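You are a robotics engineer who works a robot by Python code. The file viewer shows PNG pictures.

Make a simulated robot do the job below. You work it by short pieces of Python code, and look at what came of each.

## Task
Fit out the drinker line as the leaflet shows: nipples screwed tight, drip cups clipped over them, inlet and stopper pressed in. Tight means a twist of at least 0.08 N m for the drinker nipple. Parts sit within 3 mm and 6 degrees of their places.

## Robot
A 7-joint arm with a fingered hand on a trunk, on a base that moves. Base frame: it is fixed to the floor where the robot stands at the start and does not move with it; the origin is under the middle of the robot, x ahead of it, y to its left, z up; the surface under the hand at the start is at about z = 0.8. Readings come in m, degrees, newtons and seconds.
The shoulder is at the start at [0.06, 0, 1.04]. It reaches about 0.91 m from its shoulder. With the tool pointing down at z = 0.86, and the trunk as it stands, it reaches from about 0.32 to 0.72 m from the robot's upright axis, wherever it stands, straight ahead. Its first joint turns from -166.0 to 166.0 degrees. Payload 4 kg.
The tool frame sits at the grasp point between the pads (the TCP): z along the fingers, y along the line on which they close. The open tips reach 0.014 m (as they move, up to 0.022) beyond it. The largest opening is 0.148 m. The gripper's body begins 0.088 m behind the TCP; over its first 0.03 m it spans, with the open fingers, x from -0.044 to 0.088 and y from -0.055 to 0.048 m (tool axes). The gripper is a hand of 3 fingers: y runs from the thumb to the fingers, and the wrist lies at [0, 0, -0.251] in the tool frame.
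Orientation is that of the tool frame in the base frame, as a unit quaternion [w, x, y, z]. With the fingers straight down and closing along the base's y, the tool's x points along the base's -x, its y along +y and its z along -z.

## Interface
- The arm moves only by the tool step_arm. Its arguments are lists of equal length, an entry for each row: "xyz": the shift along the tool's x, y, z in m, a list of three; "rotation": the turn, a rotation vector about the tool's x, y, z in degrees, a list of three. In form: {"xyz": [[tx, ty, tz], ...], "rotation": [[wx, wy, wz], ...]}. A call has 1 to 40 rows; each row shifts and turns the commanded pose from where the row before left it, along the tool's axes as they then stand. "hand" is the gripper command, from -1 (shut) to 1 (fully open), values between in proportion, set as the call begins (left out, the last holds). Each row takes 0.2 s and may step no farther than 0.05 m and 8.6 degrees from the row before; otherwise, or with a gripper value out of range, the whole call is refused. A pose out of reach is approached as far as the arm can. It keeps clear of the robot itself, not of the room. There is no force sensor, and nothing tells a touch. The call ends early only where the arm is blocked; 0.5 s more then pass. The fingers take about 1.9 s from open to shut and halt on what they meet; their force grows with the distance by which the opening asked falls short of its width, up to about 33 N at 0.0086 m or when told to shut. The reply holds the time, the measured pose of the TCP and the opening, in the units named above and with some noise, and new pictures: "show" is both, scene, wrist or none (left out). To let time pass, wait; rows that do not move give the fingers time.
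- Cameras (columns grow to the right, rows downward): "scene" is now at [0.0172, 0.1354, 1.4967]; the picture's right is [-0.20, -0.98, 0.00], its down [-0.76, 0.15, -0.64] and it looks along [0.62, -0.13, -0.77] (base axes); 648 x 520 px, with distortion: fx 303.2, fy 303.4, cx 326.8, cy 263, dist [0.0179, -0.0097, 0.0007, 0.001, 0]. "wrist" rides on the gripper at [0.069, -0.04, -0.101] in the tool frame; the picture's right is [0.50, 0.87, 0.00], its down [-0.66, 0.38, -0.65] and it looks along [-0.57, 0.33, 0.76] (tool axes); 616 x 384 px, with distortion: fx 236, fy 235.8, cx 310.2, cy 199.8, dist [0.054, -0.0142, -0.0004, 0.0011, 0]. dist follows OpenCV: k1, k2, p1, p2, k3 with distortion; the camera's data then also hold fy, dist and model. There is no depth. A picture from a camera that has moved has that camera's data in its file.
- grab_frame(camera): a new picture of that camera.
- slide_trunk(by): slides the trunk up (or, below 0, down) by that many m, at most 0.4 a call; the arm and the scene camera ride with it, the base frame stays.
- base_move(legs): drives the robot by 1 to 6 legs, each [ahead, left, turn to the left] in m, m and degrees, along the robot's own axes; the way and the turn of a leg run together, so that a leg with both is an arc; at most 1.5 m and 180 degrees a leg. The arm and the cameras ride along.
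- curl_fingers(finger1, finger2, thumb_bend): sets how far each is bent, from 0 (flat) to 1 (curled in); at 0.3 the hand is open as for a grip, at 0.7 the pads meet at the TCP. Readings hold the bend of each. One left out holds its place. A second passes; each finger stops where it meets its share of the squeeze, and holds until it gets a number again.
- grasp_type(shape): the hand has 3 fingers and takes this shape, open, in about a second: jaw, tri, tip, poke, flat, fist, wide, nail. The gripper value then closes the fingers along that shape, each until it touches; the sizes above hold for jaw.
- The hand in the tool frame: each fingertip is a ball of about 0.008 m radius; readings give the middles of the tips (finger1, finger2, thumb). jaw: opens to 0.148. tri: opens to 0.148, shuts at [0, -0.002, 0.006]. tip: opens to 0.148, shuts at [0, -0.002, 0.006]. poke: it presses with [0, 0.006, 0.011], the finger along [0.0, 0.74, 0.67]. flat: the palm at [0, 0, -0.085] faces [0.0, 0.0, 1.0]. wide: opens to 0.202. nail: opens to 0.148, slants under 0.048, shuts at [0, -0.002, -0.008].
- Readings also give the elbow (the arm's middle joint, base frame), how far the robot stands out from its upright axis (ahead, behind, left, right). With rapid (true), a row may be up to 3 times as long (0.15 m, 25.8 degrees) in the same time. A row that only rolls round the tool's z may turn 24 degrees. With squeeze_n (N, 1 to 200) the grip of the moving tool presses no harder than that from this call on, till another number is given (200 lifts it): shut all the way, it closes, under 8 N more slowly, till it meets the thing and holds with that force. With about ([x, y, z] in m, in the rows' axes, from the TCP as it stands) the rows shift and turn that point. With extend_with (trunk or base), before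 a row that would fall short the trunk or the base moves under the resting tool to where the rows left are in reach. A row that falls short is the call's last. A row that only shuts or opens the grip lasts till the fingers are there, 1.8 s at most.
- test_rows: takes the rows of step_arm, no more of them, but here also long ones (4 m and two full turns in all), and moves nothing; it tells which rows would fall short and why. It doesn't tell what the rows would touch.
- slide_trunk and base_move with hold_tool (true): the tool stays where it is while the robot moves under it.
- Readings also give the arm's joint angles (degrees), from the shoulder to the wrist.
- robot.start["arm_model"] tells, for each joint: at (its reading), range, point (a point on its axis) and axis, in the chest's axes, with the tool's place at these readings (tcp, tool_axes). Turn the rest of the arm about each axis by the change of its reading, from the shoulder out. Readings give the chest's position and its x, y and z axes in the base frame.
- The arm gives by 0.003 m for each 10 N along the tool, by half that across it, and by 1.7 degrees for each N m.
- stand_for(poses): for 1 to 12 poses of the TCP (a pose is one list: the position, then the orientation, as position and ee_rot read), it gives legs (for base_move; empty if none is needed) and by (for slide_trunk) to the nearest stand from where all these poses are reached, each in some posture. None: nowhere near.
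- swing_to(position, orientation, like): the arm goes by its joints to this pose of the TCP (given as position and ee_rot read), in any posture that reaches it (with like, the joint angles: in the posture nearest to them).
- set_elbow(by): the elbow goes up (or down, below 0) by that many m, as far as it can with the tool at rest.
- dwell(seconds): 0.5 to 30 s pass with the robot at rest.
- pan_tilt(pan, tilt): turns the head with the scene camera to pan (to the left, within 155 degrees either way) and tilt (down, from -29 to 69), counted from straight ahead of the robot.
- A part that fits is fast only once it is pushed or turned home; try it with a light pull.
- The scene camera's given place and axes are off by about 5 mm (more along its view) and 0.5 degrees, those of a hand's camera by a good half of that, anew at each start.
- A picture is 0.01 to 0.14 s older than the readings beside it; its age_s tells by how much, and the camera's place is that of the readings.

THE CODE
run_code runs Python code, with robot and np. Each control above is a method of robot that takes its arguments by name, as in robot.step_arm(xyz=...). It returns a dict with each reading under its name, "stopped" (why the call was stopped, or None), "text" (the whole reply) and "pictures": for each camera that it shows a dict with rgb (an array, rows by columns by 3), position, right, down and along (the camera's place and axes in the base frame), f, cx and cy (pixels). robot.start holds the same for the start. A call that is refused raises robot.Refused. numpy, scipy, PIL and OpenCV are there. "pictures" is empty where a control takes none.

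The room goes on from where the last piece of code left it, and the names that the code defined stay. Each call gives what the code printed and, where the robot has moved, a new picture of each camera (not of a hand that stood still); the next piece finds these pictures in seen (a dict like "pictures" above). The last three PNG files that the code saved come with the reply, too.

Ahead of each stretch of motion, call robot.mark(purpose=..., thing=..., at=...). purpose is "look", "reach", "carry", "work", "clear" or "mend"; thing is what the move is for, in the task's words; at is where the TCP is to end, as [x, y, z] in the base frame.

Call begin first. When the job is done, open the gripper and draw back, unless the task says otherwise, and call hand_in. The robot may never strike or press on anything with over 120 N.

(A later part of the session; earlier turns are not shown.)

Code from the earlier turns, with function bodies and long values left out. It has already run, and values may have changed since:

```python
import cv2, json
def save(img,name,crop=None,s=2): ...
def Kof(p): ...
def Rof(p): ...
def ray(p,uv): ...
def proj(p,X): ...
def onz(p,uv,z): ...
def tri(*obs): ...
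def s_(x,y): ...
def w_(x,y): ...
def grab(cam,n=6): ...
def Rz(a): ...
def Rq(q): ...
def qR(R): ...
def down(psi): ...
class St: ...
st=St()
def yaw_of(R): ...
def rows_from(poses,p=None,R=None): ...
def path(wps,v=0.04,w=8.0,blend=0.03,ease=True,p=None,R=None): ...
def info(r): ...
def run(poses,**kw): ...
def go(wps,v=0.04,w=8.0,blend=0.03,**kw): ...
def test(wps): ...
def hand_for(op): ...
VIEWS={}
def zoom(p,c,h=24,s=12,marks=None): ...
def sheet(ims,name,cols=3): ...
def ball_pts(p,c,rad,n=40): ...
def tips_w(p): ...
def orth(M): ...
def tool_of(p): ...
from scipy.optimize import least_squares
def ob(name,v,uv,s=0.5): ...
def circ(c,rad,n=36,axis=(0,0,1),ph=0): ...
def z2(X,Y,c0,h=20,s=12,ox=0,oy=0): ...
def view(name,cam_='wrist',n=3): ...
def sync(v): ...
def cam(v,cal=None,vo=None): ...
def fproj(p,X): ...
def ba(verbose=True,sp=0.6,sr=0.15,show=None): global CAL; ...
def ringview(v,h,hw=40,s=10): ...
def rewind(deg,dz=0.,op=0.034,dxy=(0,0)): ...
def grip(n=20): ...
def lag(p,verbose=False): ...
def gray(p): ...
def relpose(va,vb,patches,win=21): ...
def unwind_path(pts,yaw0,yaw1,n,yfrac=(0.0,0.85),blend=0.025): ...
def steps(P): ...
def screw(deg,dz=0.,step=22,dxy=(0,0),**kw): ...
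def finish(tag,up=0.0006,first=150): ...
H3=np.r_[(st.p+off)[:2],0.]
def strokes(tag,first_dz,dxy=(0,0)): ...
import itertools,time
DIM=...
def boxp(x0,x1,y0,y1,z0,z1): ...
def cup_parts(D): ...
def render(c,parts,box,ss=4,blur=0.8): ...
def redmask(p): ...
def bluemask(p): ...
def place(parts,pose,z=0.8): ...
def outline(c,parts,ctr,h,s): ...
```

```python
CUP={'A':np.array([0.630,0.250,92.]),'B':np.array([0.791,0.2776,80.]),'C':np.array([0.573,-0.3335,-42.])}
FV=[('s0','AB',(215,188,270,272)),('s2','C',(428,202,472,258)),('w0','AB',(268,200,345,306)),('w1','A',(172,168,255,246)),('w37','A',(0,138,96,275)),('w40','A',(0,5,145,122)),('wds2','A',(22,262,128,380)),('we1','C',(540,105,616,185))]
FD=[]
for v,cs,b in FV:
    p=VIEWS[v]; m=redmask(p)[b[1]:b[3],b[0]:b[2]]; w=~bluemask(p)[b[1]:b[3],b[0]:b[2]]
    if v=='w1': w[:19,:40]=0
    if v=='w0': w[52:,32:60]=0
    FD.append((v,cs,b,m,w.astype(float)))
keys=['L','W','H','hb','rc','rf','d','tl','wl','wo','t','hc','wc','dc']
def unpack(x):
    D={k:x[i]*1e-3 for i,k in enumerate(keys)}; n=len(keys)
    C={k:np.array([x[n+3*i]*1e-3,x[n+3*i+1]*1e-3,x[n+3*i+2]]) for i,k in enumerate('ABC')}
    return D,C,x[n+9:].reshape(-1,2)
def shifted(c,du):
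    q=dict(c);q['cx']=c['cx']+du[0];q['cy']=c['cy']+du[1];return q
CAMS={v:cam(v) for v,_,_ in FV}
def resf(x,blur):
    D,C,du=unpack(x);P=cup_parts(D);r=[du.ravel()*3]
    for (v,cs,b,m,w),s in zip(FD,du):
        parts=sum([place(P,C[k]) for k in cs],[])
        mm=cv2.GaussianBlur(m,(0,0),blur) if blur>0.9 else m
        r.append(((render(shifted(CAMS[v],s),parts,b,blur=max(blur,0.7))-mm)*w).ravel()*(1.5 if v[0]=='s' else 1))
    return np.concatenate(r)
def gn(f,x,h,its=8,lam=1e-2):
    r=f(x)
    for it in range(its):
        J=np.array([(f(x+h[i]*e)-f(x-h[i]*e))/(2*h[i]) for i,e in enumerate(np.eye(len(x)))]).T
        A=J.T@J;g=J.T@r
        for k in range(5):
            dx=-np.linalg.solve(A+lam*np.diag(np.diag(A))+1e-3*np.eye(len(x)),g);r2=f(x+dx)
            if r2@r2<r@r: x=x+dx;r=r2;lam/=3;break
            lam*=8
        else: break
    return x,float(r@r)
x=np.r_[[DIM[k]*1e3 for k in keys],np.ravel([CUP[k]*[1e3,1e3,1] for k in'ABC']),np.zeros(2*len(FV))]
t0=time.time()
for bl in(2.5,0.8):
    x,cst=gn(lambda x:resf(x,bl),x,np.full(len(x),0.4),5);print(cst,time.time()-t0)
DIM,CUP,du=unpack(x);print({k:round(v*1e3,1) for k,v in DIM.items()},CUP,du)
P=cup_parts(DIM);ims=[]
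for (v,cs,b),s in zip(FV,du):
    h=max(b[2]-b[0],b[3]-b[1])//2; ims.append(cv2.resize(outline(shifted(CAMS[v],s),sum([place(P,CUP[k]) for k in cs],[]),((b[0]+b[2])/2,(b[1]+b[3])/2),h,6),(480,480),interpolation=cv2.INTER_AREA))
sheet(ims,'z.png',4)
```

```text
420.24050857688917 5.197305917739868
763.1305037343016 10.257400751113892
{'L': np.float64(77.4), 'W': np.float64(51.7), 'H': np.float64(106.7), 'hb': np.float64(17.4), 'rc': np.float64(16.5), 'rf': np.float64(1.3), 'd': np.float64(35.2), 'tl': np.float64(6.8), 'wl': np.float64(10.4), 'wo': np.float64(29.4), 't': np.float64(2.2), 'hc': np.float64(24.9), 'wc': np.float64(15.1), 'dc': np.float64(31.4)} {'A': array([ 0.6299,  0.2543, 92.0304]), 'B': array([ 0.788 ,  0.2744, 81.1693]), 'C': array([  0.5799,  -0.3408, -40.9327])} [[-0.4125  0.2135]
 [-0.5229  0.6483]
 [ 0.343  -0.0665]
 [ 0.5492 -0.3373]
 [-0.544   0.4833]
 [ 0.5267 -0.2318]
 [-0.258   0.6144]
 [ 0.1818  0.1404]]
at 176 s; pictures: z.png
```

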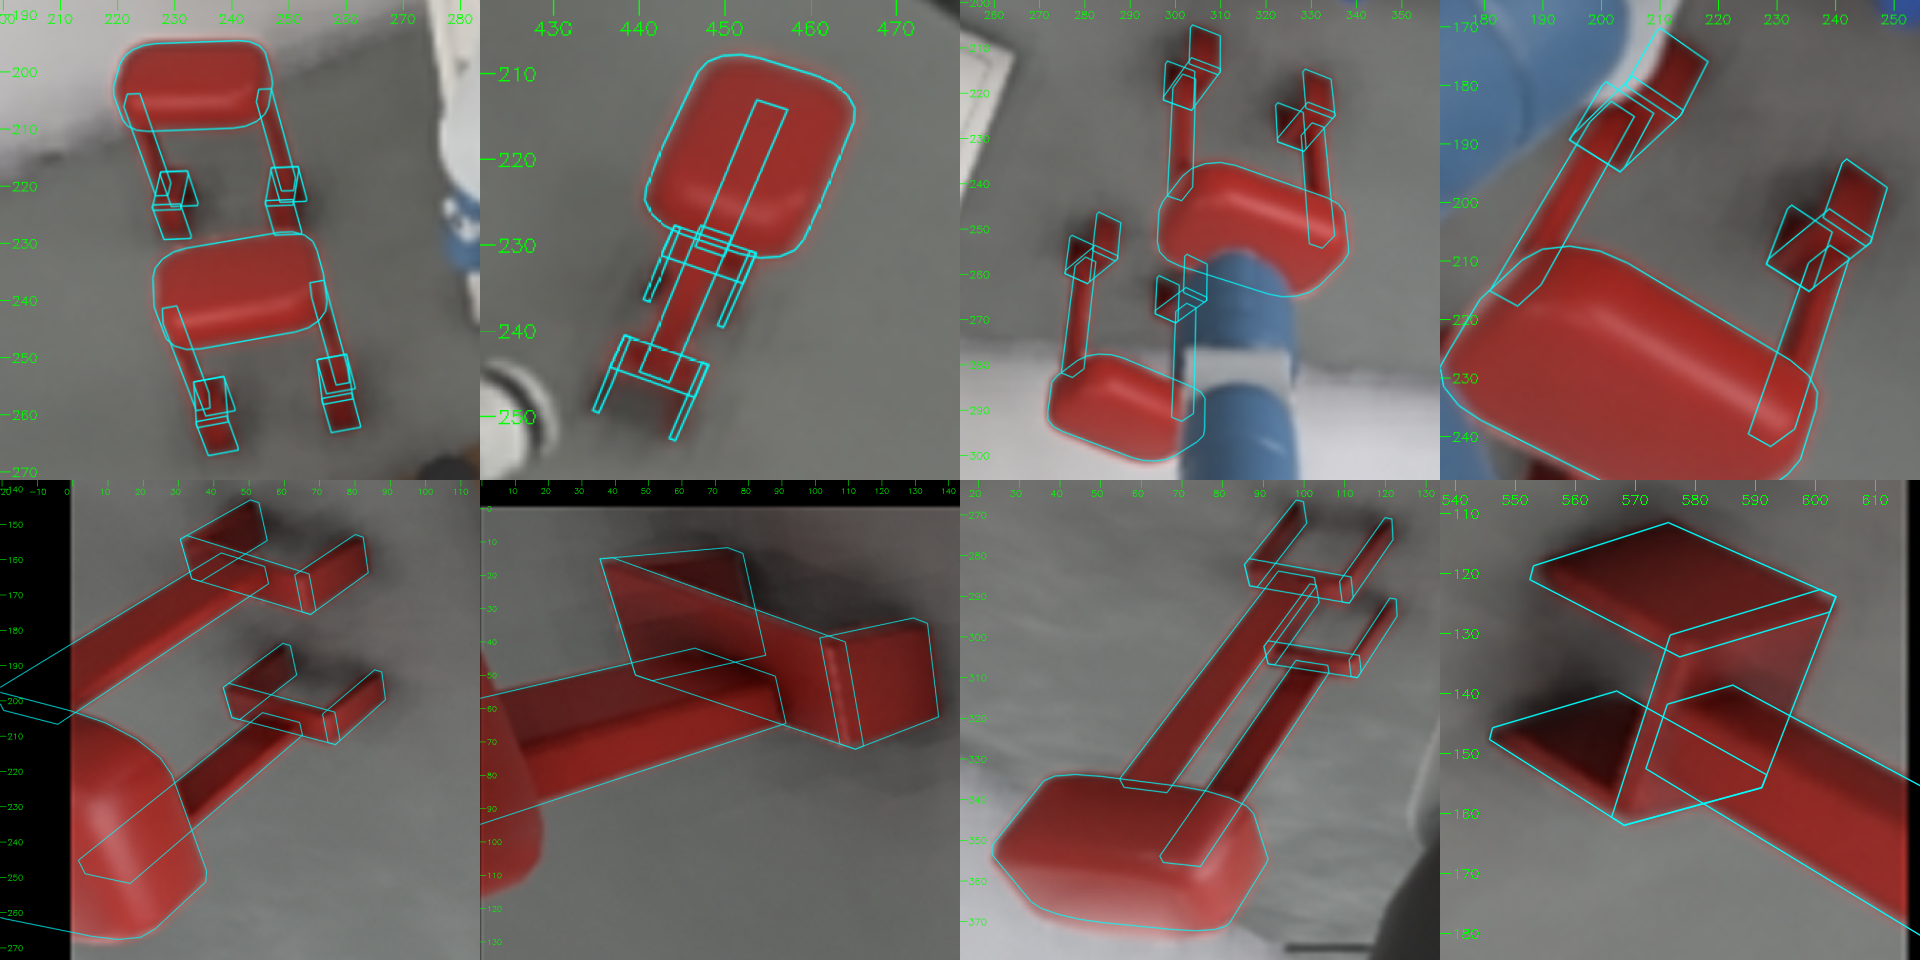

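```python
def cup_parts(D):
    pts=[];tp=D.get('tp',0.)
    for ins,z in[(0,D['H']-D['hb'])]+[(tp+D['rf']*(1-np.cos(a)),D['H']-D['rf']+D['rf']*np.sin(a)) for a in np.linspace(0,np.pi/2,4)]:
        for q,(sx,sy) in enumerate(((1,1),(-1,1),(-1,-1),(1,-1))):
            for a in np.linspace(0,np.pi/2,6)+q*np.pi/2:
                pts.append([sx*(D['L']/2-D['rc'])+(D['rc']-ins)*np.cos(a),sy*(D['W']/2-D['rc'])+(D['rc']-ins)*np.sin(a),z])
    P=[np.array(pts)]
    for s in(-1,1):
        x=s*D['d'];P.append(boxp(x-D['tl']/2,x+D['tl']/2,-D['wl']/2,D['wl']/2,D['hc'],D['H']-D['hb']))
        x=s*D['dc'];P.append(boxp(x-D['wc']/2,x+D['wc']/2,-D['wo']/2,D['wo']/2,D['hc']-D['t'],D['hc']))
        for u in(-1,1): P.append(boxp(x-D['wc']/2,x+D['wc']/2,u*D['wo']/2,u*(D['wo']/2-D['t']),0,D['hc']))
    return P
def redmask(p):
    im=p['rgb'].astype(np.float32); r=(im[...,0]-np.maximum(im[...,1],im[...,2]))/(im[...,0]+8)
    r=r*(im[...,1]-im[...,2]<0.12*im[...,0]+4)
    loc=cv2.dilate(cv2.GaussianBlur(r,(0,0),0.7),np.ones((5,5)))
    return np.clip((r/np.maximum(loc,0.25)-0.25)/0.5,0,1)*(loc>0.2)
FV=[('s0','AB',(215,188,270,272)),('s2','C',(428,202,472,258)),('w0','AB',(268,200,345,306)),('w1','A',(172,168,255,246)),('w37','A',(0,138,96,275)),('w40','A',(25,5,145,100)),('wds2','A',(22,262,128,380)),('we1','C',(540,105,616,185)),('w43','A',(52,322,115,365))]
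FD=[]
for v,cs,b in FV:
    p=VIEWS[v]; m=redmask(p)[b[1]:b[3],b[0]:b[2]]; w=~bluemask(p)[b[1]:b[3],b[0]:b[2]]
    if v=='w1': w[:19,:40]=0;w[50:,:4]=0
    if v=='w0': w[52:,32:60]=0
    FD.append((v,cs,b,m,w.astype(float)))
CAMS={v:cam(v) for v,_,_ in FV}
keys=['L','W','H','hb','rc','rf','d','tl','wl','wo','t','hc','wc','dc','tp'];DIM.update(tp=0.002,rf=0.004,hb=0.019)
x=np.r_[[DIM[k]*1e3 for k in keys],np.ravel([CUP[k]*[1e3,1e3,1] for k in'ABC']),np.zeros(2*len(FV))]
for bl in(1.5,0.8):
    x,cst=gn(lambda x:resf(x,bl),x,np.full(len(x),0.4),7);print(cst)
DIM,CUP,du=unpack(x);print({k:round(float(v)*1e3,1) for k,v in DIM.items()},CUP)
P=cup_parts(DIM);ims=[]
for (v,cs,b),s in zip(FV,du):
    if v in('w1','w37','wds2','w43'):
        h=max(b[2]-b[0],b[3]-b[1])//2; ims.append(cv2.resize(outline(shifted(CAMS[v],s),sum([place(P,CUP[k]) for k in cs],[]),((b[0]+b[2])/2,(b[1]+b[3])/2),h,8),(640,640),interpolation=cv2.INTER_AREA))
sheet(ims,'z.png',2)
# pipe model overlay
HH=[np.array([0.3500,0.1961,0.881]),np.array([0.4105,0.0379,0.881]),np.array([0.4711,-0.1206,0.881])]
U=(HH[0]-HH[2]);U/=np.linalg.norm(U);PHI=np.degrees(np.arctan2(U[1],U[0]));print(PHI,np.linalg.norm(HH[0]-HH[1]))
RP=Rz(PHI)
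def pipe_parts(w=0.022,zt=0.873,zb=0.851,e0=-0.262,e1=0.262):
    return [boxp(e0,e1,-w/2,w/2,zb,zt)@RP.T+[HH[1][0],HH[1][1],0]]
def wire(c,segs,ctr,h,s,im=None,col=(0,255,255)):
    im=zoom(c,ctr,h,s) if im is None else im; x0=int(round(ctr[0]))-h; y0=int(round(ctr[1]))-h
    for S in segs:
        S=np.array(S,float)
        if len(S)==2: S=np.linspace(S[0],S[1],30)
        d=(S-c['position']);S=S[(d@c['along'])>0.45*np.linalg.norm(d,axis=1)]
        if len(S)<2: continue
        uv=(fproj(c,S)-[x0,y0]+0.5)*s-0.5
        cv2.polylines(im,[(uv*16).astype(np.int32)],False,col,1,cv2.LINE_AA,4)
    return im
def PP(a,b,z): return RP@[a,b,0]+[HH[1][0],HH[1][1],z]
segs=[[PP(-.27,b,z),PP(.27,b,z)] for b in(-.011,.011) for z in(0.851,0.873)]
sheet([wire(cam('w9'),segs,(450,155),80,5),wire(cam('we1'),segs,(455,165),80,5),wire(cam('w37'),segs,(320,80),80,5),wire(cam('wc4'),segs,(314,150),80,5)],'z2.png',2)
```

```text
1379.7533076062114
1669.8990321223987
{'L': 77.1, 'W': 51.8, 'H': 109.8, 'hb': 20.5, 'rc': 15.9, 'rf': 6.3, 'd': 35.1, 'tl': 6.6, 'wl': 10.2, 'wo': 29.4, 't': 2.5, 'hc': 25.0, 'wc': 15.0, 'dc': 31.3, 'tp': 0.3} {'A': array([ 0.6299,  0.2543, 92.0485]), 'B': array([ 0.7876,  0.2743, 81.274 ]), 'C': array([  0.5797,  -0.3409, -41.4666])}
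110.92589443610424 0.16937381733904447
at 176 s; pictures: z.png, z2.png
```

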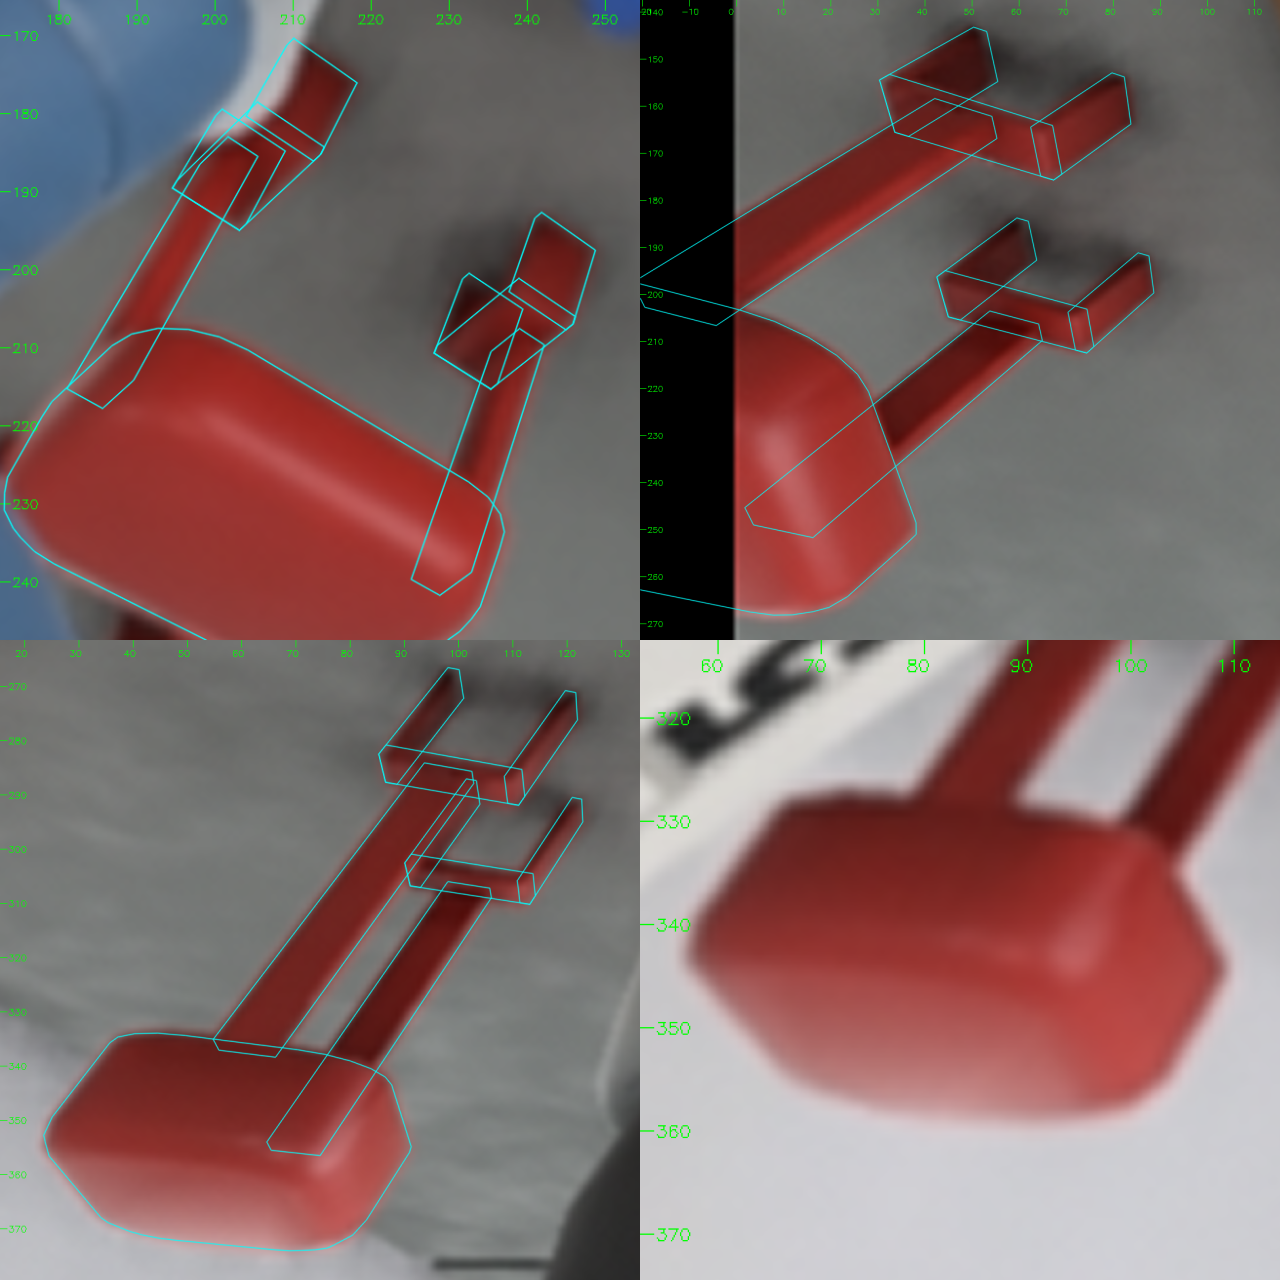

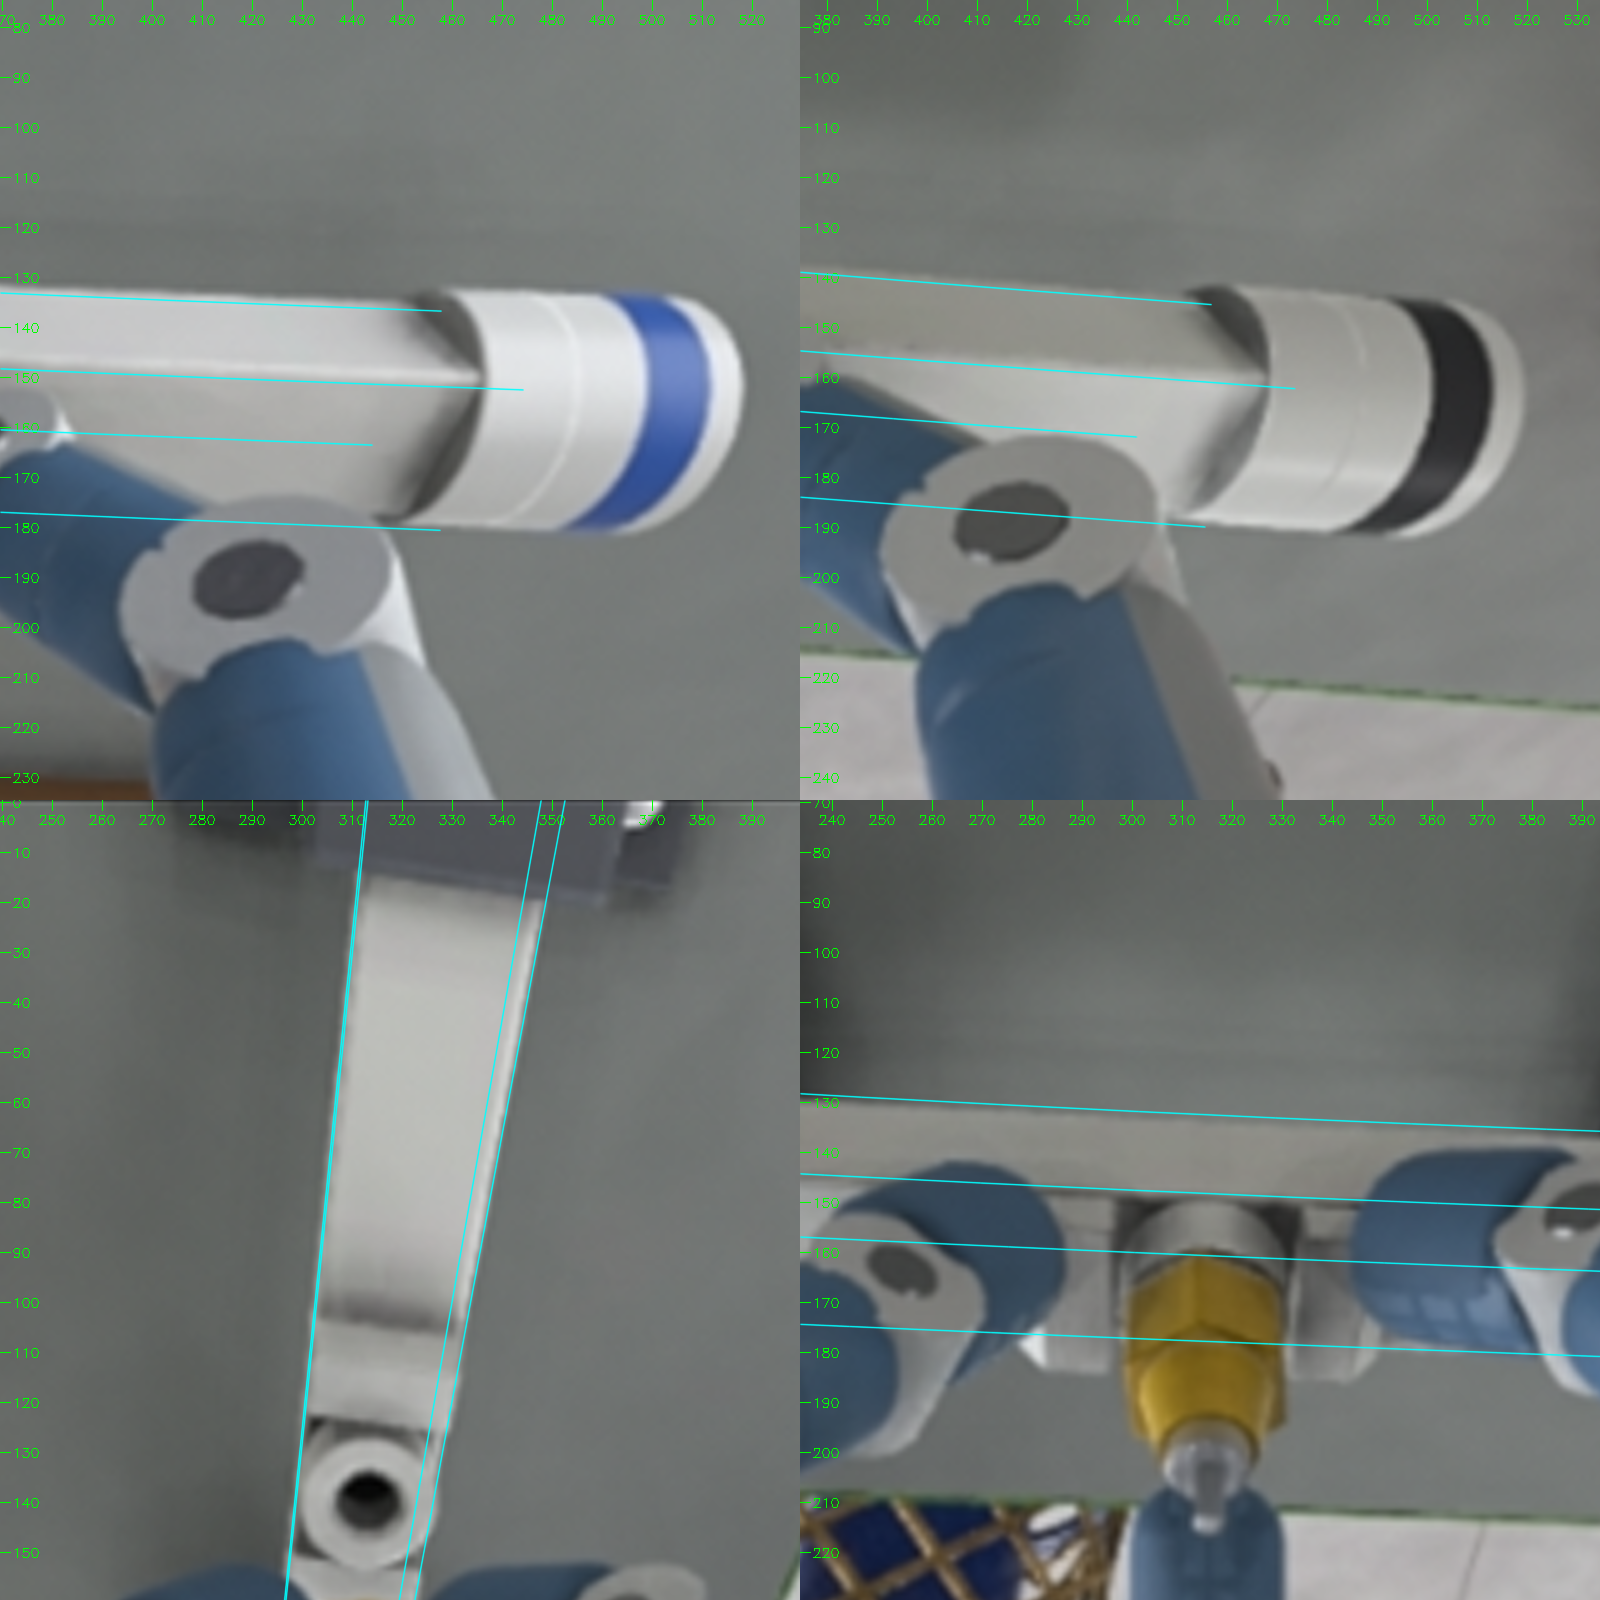

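```python
def cup_grasp(k,psi):
    R=down(psi); return np.array([CUP[k][0],CUP[k][1],0.9025])-R@[0,0.0072,0],R
for k,psi in(('C',CUP['C'][2]-90),('A',CUP['A'][2]-90),('B',CUP['B'][2]-90)):
    p,R=cup_grasp(k,psi); print(k,p,psi); r=robot.stand_for(poses=[p.tolist()+qR(R),(p+[0,0,0.04]).tolist()+qR(R)]); print(r['text'])
c=cam('s0')
print('edge',[onz(c,u,0.8) for u in[(90,518),(250,417),(460,287)]])
print('back',[onz(c,u,0.8) for u in[(0,293),(130,246),(270,193)]])
print('leaflet',[onz(cam('s2'),u,0.8) for u in[(283,244),(413,229)]])
for z in(0.7,0.75,0.8,0.85): print(z,[onz(c,u,z)[:2] for u in[(288,500),(300,425),(330,385),(370,374),(410,387)]])
ims=[cv2.resize(VIEWS[v]['rgb'],None,fx=1.25,fy=1.25) for v in('w43','w14','w37','wc4','w31','w39')]
sheet(ims,'z.png',2)
```

```text
C [ 0.5743 -0.3362  0.9025] -131.4665935155207
legs: [[0.075, -0.075, 0.0]]
by: 0.1
A [0.6301 0.2471 0.9025] 2.048529177631636
legs: [[0.075, 0.075, 0.0]]
by: 0.1
B [0.7865 0.2672 0.9025] -8.726010022271211
legs: [[0.3, 0.075, 0.0], [0.0, 0.0, 30.0]]
by: -0.2
edge [array([0.0948, 0.5535, 0.8   ]), array([0.2011, 0.2703, 0.8   ]), array([ 0.4143, -0.3111,  0.8   ])]
back [array([0.6572, 0.9329, 0.8   ]), array([0.7678, 0.6153, 0.8   ]), array([0.9393, 0.1671, 0.8   ])]
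leaflet [array([0.6771, 0.1488, 0.8   ]), array([ 0.6549, -0.2706,  0.8   ])]
0.7 [array([0.0548, 0.2192]), array([0.1863, 0.1749]), array([0.2608, 0.087 ]), array([ 0.2669, -0.0203]), array([ 0.2156, -0.1094])]
0.75 [array([0.0525, 0.214 ]), array([0.1757, 0.1725]), array([0.2455, 0.0902]), array([ 0.2512, -0.0103]), array([ 0.2031, -0.0938])]
0.8 [array([0.0501, 0.2089]), array([0.1651, 0.1702]), array([0.2302, 0.0934]), array([ 0.2355, -0.0004]), array([ 0.1907, -0.0783])]
0.85 [array([0.0478, 0.2037]), array([0.1544, 0.1678]), array([0.2148, 0.0966]), array([0.2198, 0.0095]), array([ 0.1782, -0.0627])]
at 176 s; pictures: scene, wrist, z.png
```

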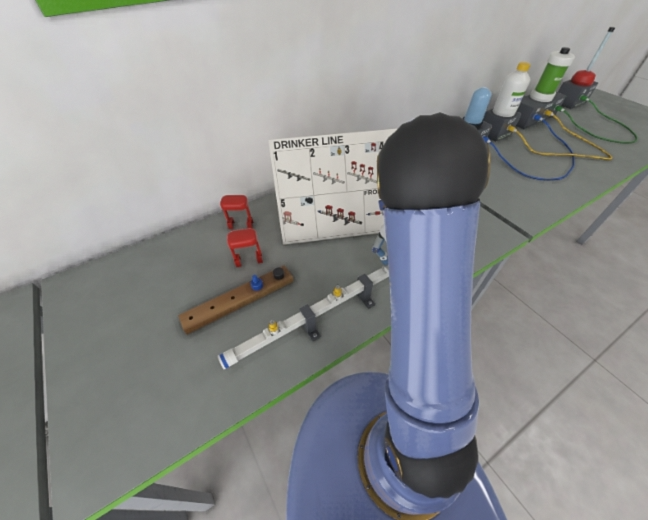

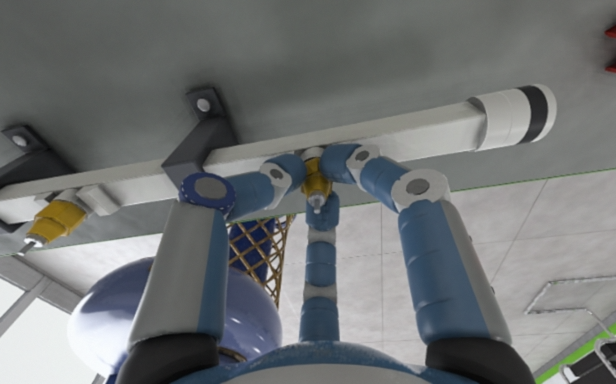

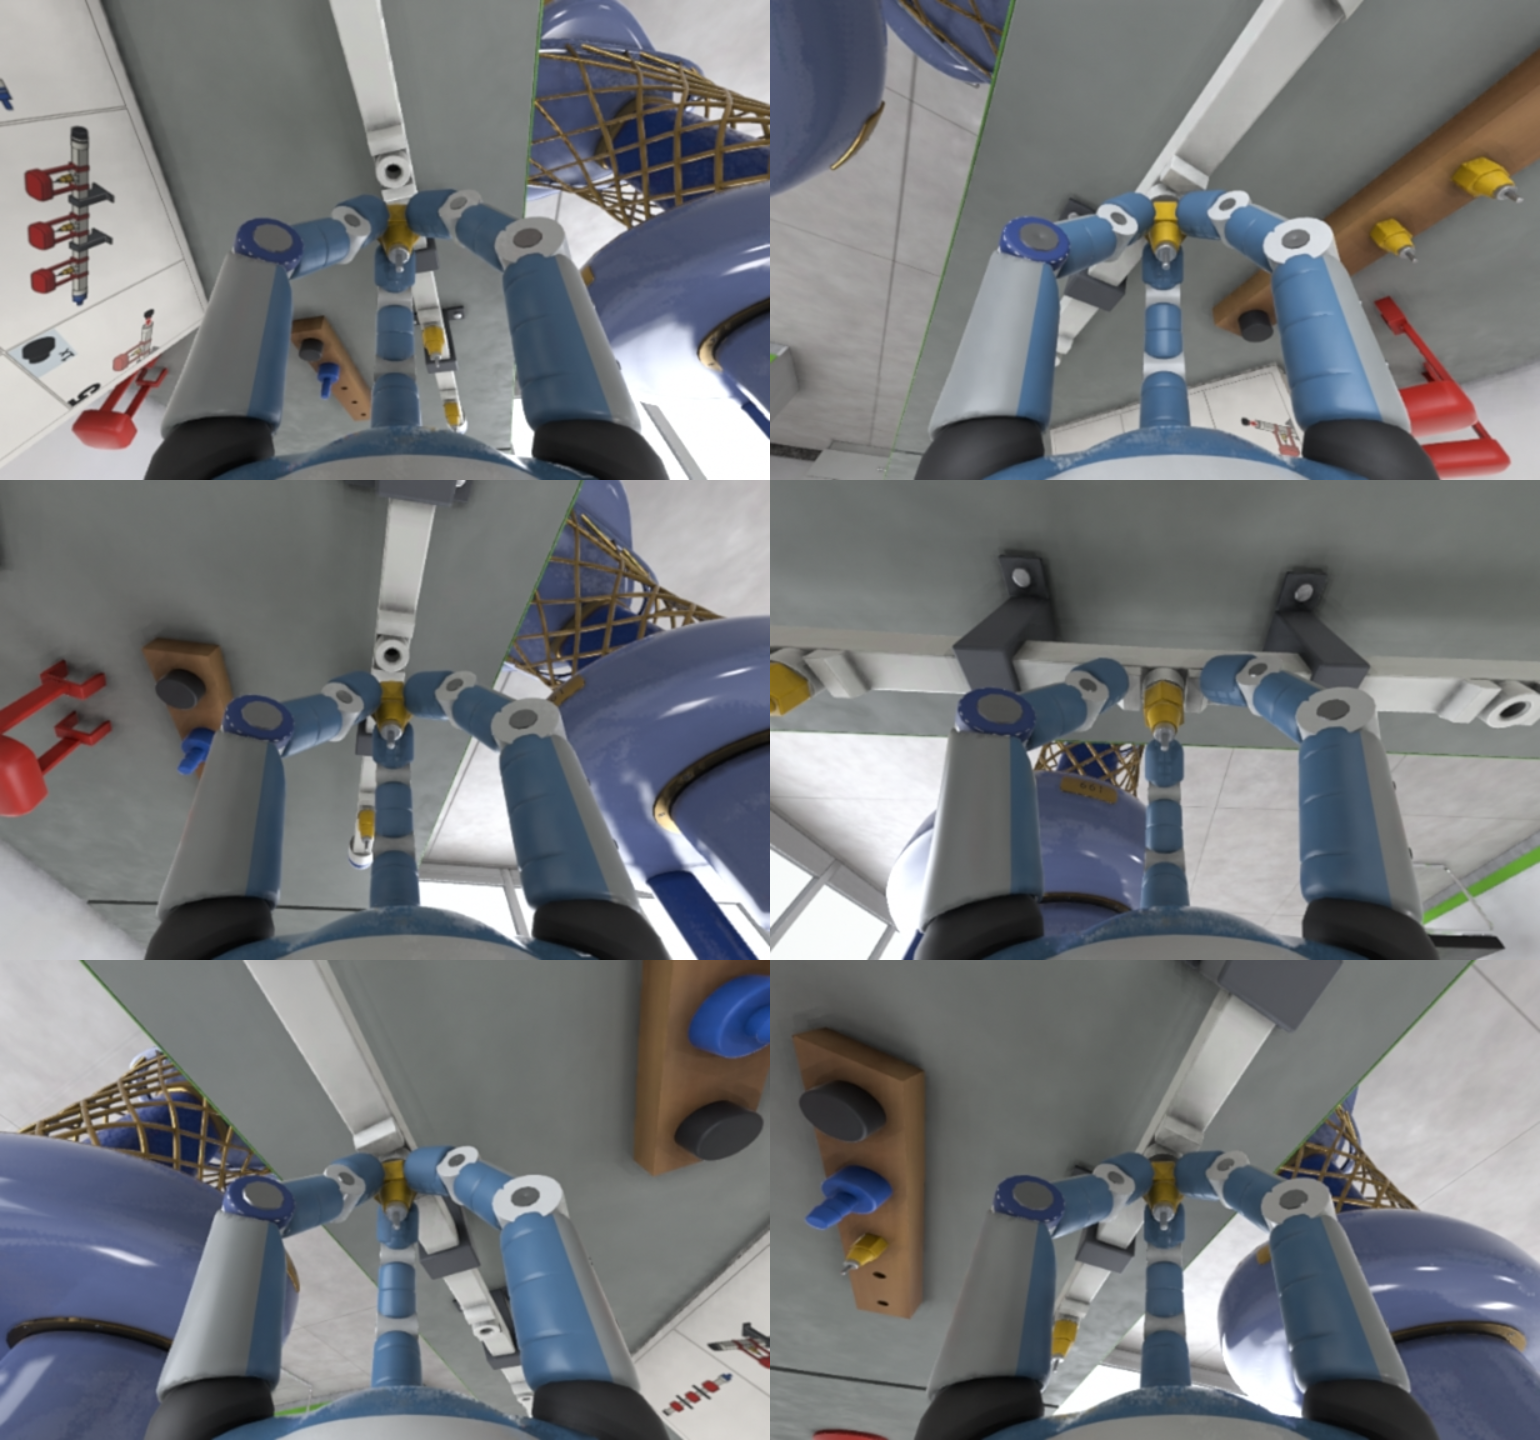

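```python
SIL={'w43':((0,0),[(768,183),(700,197),(640,222),(600,255)]),'w14':((770,0),[(885,5),(887,50),(838,163),(800,183),(772,192)]),
'w37':((0,480),[(768,615),(700,620),(640,637),(590,668)]),'wc4':((770,480),[(1045,771),(1070,770),(1110,780),(1140,800),(935,812),(900,850),(887,890)]),
'w31':((0,960),[(2,1132),(80,1140),(150,1160),(220,1193),(298,1310),(285,1345)]),'w39':((770,960),[(1538,1264),(1480,1228),(1400,1210),(1350,1211),(1228,1285),(1218,1320),(1230,1370)])}
def snap(v,uv):
    return uv
rays=[]
for v,(o,L) in SIL.items():
    for x_,y_ in L: rays.append(ray(cam(v),((x_-o[0]+.5)/1.25-.5,(y_-o[1]+.5)/1.25-.5)))
for u in[(287,515),(290,470),(300,425),(315,398),(335,380),(365,373),(395,378)]: rays.append(ray(cam('s0'),u))
ts=np.linspace(0.05,1.2,600)
PTS=np.array([o+np.outer(ts,d) for o,d in rays])
def F(x,P):
    cx,cz,a,b,cc,e1,e2=x; return (((abs(P[...,0]-cx)/a)**e2+(abs(P[...,1])/b)**e2)**(e1/e2)+(abs(P[...,2]-cz)/cc)**e1)**(1/e1)
s=least_squares(lambda x:(F(x,PTS).min(1)-1)*200,[0.02,0.76,0.22,0.21,0.13,2.5,2.2],loss='soft_l1',x_scale=[.01,.01,.01,.01,.01,.2,.2]);CH=s.x
print(CH,np.round(s.fun,1),np.sqrt(np.diag(np.linalg.inv(s.jac.T@s.jac))))
print('graze z',np.round([P[F(CH,P).argmin()][2] for P in PTS],2))
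nrm=np.array([np.cos(np.radians(20.9)),np.sin(np.radians(20.9)),0])
G=np.stack(np.meshgrid(np.linspace(-.1,.35,226),np.linspace(-.3,.3,151)),-1).reshape(-1,2)
for z in np.arange(0.62,0.92,0.02):
    P=np.c_[G,np.full(len(G),z)];ins=P[F(CH,P)<1]
    if len(ins): print(round(z,2),'front',ins[:,0].max().round(3),'toward table',(ins@nrm).max().round(3))
print('edge',[round(float(onz(cam(v),u,0.8)@nrm),4) for v,u in(('s0',(250,417)),('w43',(429,50)),('w37',(440,58)),('wc4',(400,214)))])
print(tri((cam('wc4'),(255,246)),(cam('w37'),(454,168)),(cam('w14'),(68,109))))
```

```text
code66:14: RuntimeWarning: invalid value encountered in power
  cx,cz,a,b,cc,e1,e2=x; return (((abs(P[...,0]-cx)/a)**e2+(abs(P[...,1])/b)**e2)**(e1/e2)+(abs(P[...,2]-cz)/cc)**e1)**(1/e1)
[-936708.7813       0.831   936709.0138       7.8813   11262.7663       1.3192       3.8744] [-0. -0.  0.  0.  0.  0.  0. -0. -0. -0. -0.  0.  0.  0.  0.  0.  0.  0.  0. -0.  0.  0.  0.  0. -0. -0. -0. -0. -0.  0.  0.  0.  0. -0.  0.  0.  0.
  0. -0. -0.] [2.0775e+10 1.5659e+03 2.0775e+10 8.1400e+05 1.4546e+09 1.4372e+04 1.0295e+05]
graze z [0.78 0.8  0.81 0.82 0.82 0.83 0.83 0.83 0.83 0.81 0.82 0.82 0.82 0.81 0.81 0.81 0.81 0.83 0.83 0.84 0.71 0.74 0.77 0.8  0.83 0.83 0.8  0.79 0.8
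 0.81 0.82 0.83 0.85 0.83 0.83 0.83 0.83 0.83 0.83 0.83]
0.66 front -0.08 toward table -0.049
0.68 front -0.034 toward table -0.005
0.7 front 0.012 toward table 0.037
0.72 front 0.054 toward table 0.078
0.74 front 0.096 toward table 0.116
0.76 front 0.134 toward table 0.151
0.78 front 0.168 toward table 0.184
0.8 front 0.198 toward table 0.212
0.82 front 0.224 toward table 0.235
0.84 front 0.226 toward table 0.236
0.86 front 0.202 toward table 0.214
0.88 front 0.172 toward table 0.186
0.9 front 0.138 toward table 0.154
0.92 front 0.1 toward table 0.119
edge [0.2843, 0.2879, 0.2879, 0.2868]
(array([0.2214, 0.0307, 0.8006]), [5.37, 6.24, 4.81])
at 176 s; pictures: none, as the robot has not moved
```

```python
s=least_squares(lambda x:(F(x,PTS).min(1)-1)*1000*min(x[2:5]),[0.02,0.78,0.21,0.21,0.10,2.2,2.2],bounds=([-.05,.6,.1,.1,.04,1.8,1.8],[.1,.9,.35,.35,.25,4,4]),loss='soft_l1',f_scale=2,x_scale=[.01,.01,.01,.01,.01,.2,.2]);CH=s.x
print(CH,np.round(s.fun,1),np.sqrt(np.diag(np.linalg.inv(s.jac.T@s.jac))))
print('graze z',np.round([P[F(CH,P).argmin()][2] for P in PTS],2))
for z in np.arange(0.62,0.92,0.02):
    P=np.c_[G,np.full(len(G),z)];ins=P[F(CH,P)<1]
    if len(ins): print(round(z,2),'front',ins[:,0].max().round(3),'toward table',(ins@nrm).max().round(3))
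def chest_rings():
    cx,cz,a,b,cc,e1,e2=CH;out=[]
    for u in np.linspace(-.95,.95,9):
        k=(1-abs(u)**e1)**(1/e1);t=np.linspace(0,2*np.pi,120)
        out.append(np.c_[cx+a*k*np.sign(np.cos(t))*abs(np.cos(t))**(2/e2),b*k*np.sign(np.sin(t))*abs(np.sin(t))**(2/e2),np.full(120,cz+u*cc)])
    return out
ims=[]
for v in('w43','w14','w37','wc4','w31','w39'):
    c=cam(v);im=c['rgb'].copy()
    for S in chest_rings():
        d=S-c['position'];S=S[(d@c['along'])>0.5*np.linalg.norm(d,axis=1)]
        for u in fproj(c,S): cv2.circle(im,(int(u[0]),int(u[1])),0,(0,255,255),-1)
    ims.append(cv2.resize(im,None,fx=1.25,fy=1.25))
sheet(ims,'z.png',2)
```

```text
[-0.05    0.8238  0.2766  0.2187  0.04    4.      2.4546] [ -7.2  -3.4  -0.3   0.7   1.6   1.4   0.3  -0.9  -1.8  -7.5  -3.7  -0.8   0.4   2.7   3.5   3.    0.4  -0.6  -0.2   0.7   0.9   2.    2.4   2.5
  -1.3  -3.8 -12.9  -8.5  -2.4   0.7   0.9  -0.1  -0.1  -0.9  -0.6   0.4   1.1   1.6   0.3  -2.6] [0.0955 0.0047 0.0958 0.0108 0.0137 2.0343 0.3834]
graze z [0.8  0.8  0.8  0.8  0.81 0.81 0.81 0.81 0.81 0.81 0.8  0.8  0.8  0.8  0.8  0.8  0.8  0.81 0.83 0.84 0.8  0.8  0.8  0.8  0.81 0.82 0.81 0.81 0.8
 0.8  0.8  0.81 0.84 0.83 0.83 0.84 0.84 0.84 0.84 0.84]
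0.8 front 0.216 toward table 0.222
0.82 front 0.226 toward table 0.231
0.84 front 0.224 toward table 0.229
0.86 front 0.158 toward table 0.164
at 176 s; pictures: z.png
```

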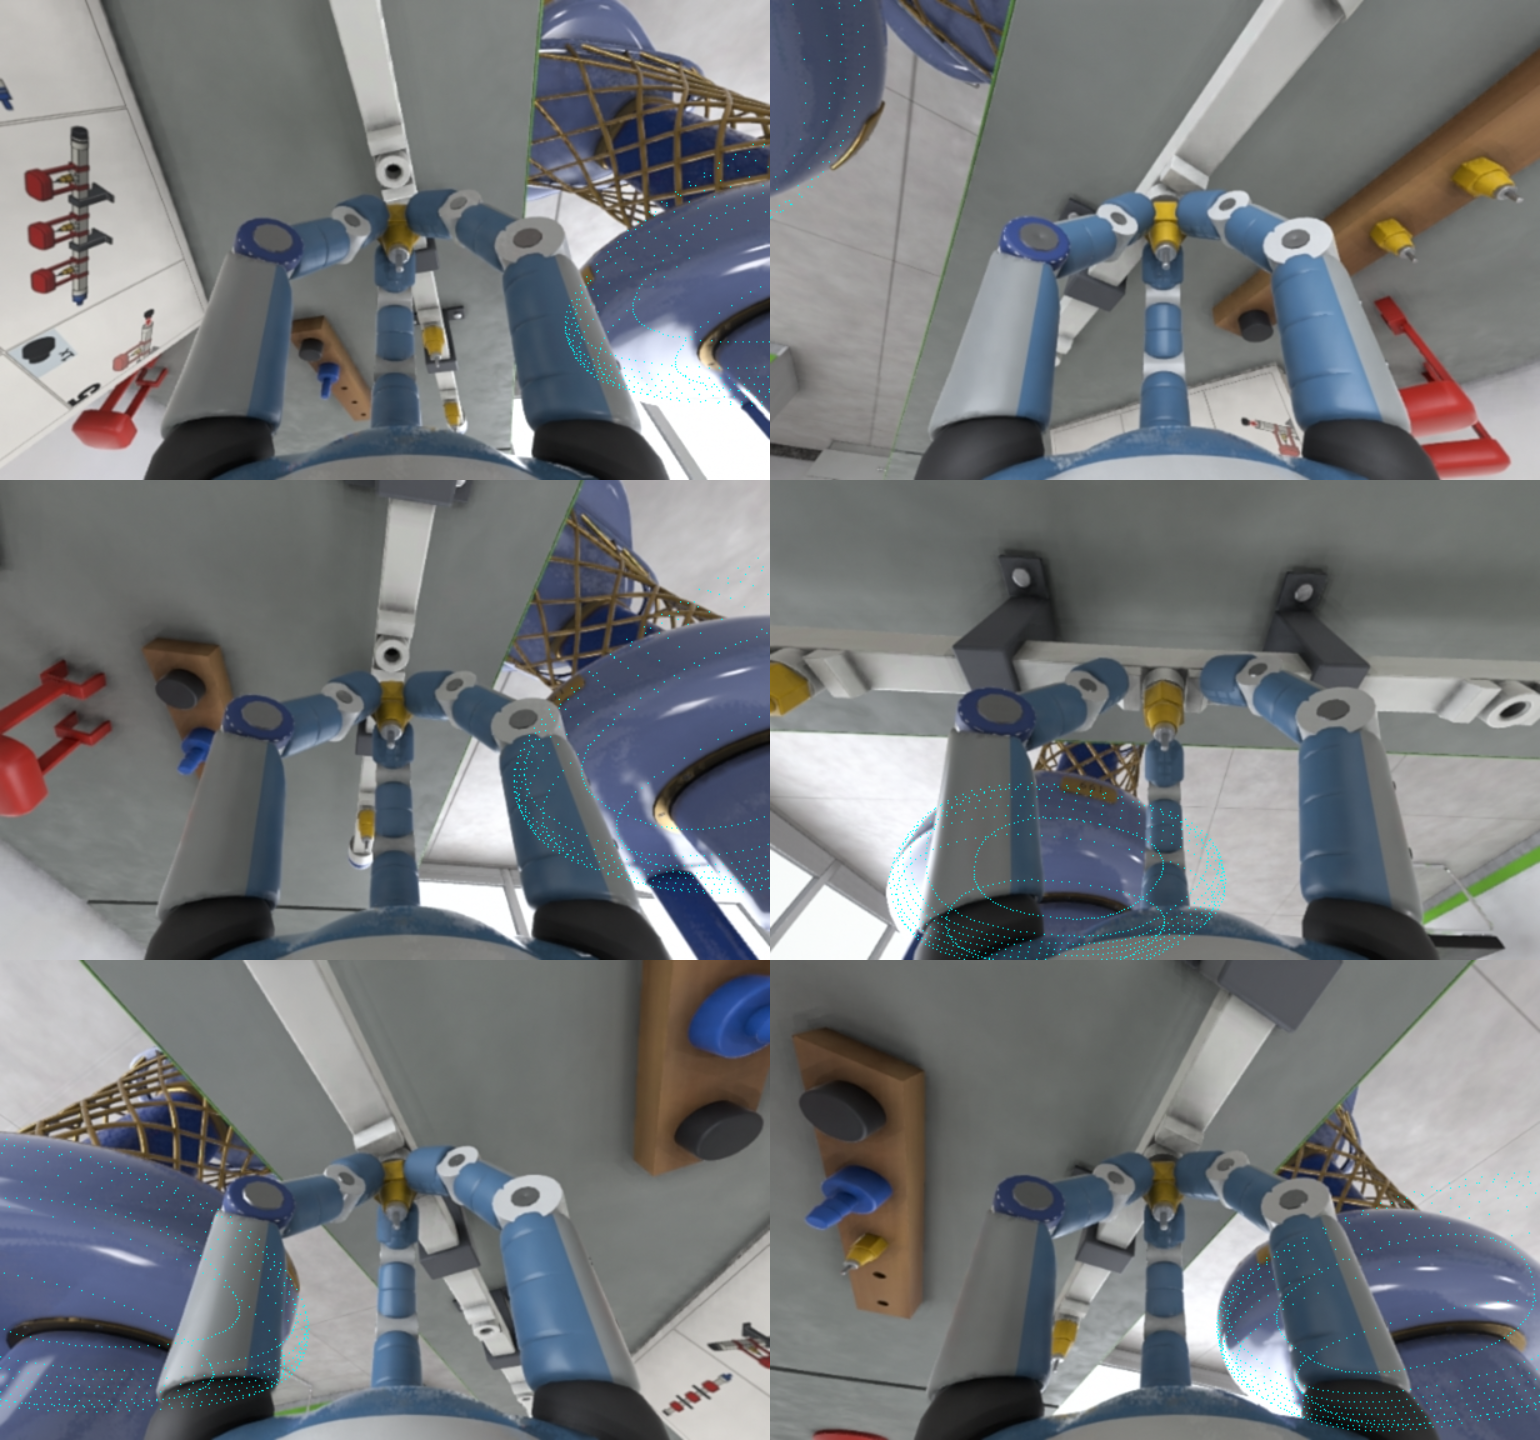

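```python
robot.mark(purpose='clear',thing='drinker nipple',at=[H3[0],H3[1],1.01])
r=run([(st.p,st.R)],hand=hand_for(0.038),squeeze_n=200)
view('we3')
z0=r['chest position'][2]
r=robot.slide_trunk(by=0.112); st.last=r; st.p=st.p+[0,0,r['chest position'][2]-z0]; info(r); print(r['text'])
view('w50');view('s3','scene')
sheet([zoom(VIEWS['we3'],(314,180),45,8)],'z.png',1)
```

```text
t=177.6 p=[ 0.4719 -0.121   0.8988] d=[ 1.7  0.6 -0.4] yaw=159.3 er=[0.02 0.11 0.27] op=0.0378 j=[-7.0, 25.1, -28.8, 109.0, 15.6, 49.8, 81.1] stop=None
we3 tcp [ 0.4718 -0.1208  0.8979] d [ 1.57  0.88 -1.3 ] yaw 159.20 er [ 0.13 -0.1   0.2 ]
t=179.5 p=[ 0.4725 -0.1201  1.0102] d=[ 2.3  1.5 -1.1] yaw=159.3 er=[0.02 0.11 0.27] op=0.0381 j=[-8.3, 25.5, -30.5, 109.0, 16.7, 49.9, 80.2] stop=None
clock: 179.5
position: [0.4725, -0.1201, 1.0102]
ee_rot: [0.0, 0.984, -0.18, -0.001]
opening: 0.0381
shape: jaw
bend: [0.6, 0.6, 0.6]
fingertips: [[0.023, 0.0135, 0.0061], [-0.0241, 0.0126, 0.0057], [0.0002, -0.0268, 0.0061]]
joint angles: [-8.3, 25.5, -30.5, 109.0, 16.7, 49.9, 80.2]
elbow: [0.2307, 0.0049, 1.4434]
trunk travel left (down, up): [-0.587, 0.003]
robot x, y, heading: [0.0016, -0.0029, -0.1]
stands out: [0.579, 0.285, 0.324, 0.261]
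chest position: [0.0005, -0.0002, 1.1524]
chest axes: [[1.0, 0.0, 0.0], [0.0, 1.0, -0.0001], [0.0, 0.0001, 1.0]]
head pan, tilt: [-11.5, 50.5]
w50 tcp [ 0.4709 -0.1225  1.0103] d [ 0.65 -0.82 -0.99] yaw 159.18 er [ 0.06 -0.03  0.18]
at 180 s; pictures: scene, wrist, z.png
```

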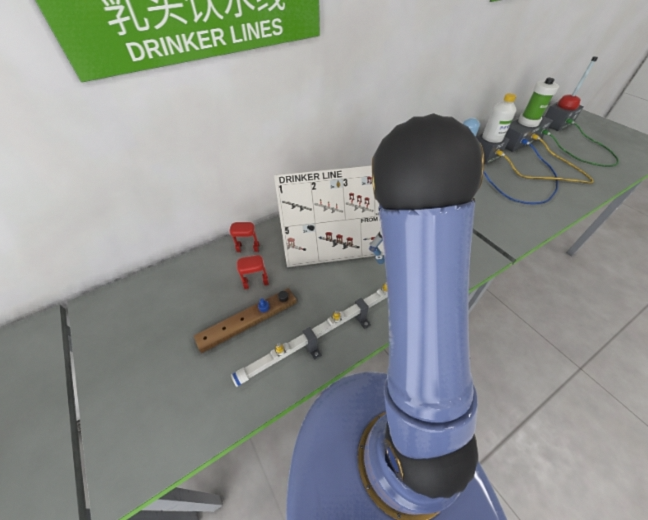

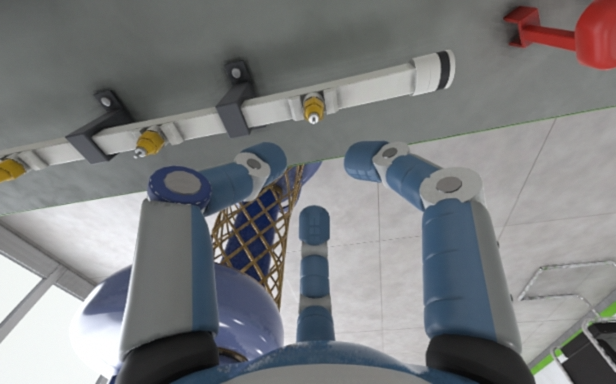

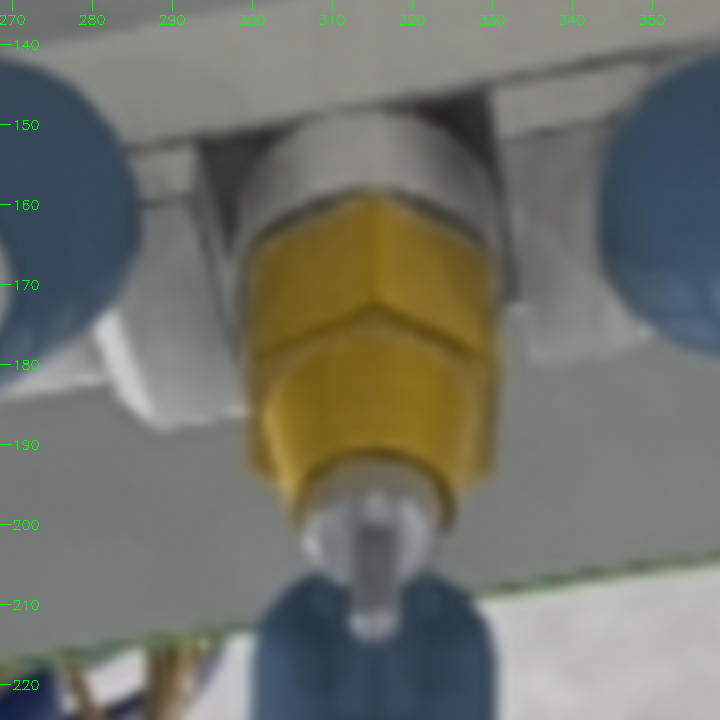

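```python
st.p=st.p+[0.001,0.0003,-0.001]; st.R=Rz(0.2)@st.R
psi=CUP['C'][2]-90; g,R=cup_grasp('C',psi)
test([(g+[0,0,0.045],R),(g,R)])
robot.mark(purpose='reach',thing='drip cup',at=g.tolist())
r=go([(g+[-0.01,0.02,0.085],down(psi-6)),(g+[0,0,0.042],R)],hand=hand_for(0.084))
```

```text
every row is in reach
fingertips at the last pose, as now bent (base frame): [[0.6, -0.327, 0.896], [0.569, -0.362, 0.896], [0.555, -0.318, 0.896]]
t=182.2 p=[ 0.5737 -0.3354  0.9447] d=[-0.6  0.8  0.2] yaw=-131.3 er=[0.21 0.09 0.14] op=0.0839 j=[27.6, 58.9, -12.0, 56.5, 11.4, 65.7, 2.7] stop=None
at 182 s; pictures: scene, wrist
```

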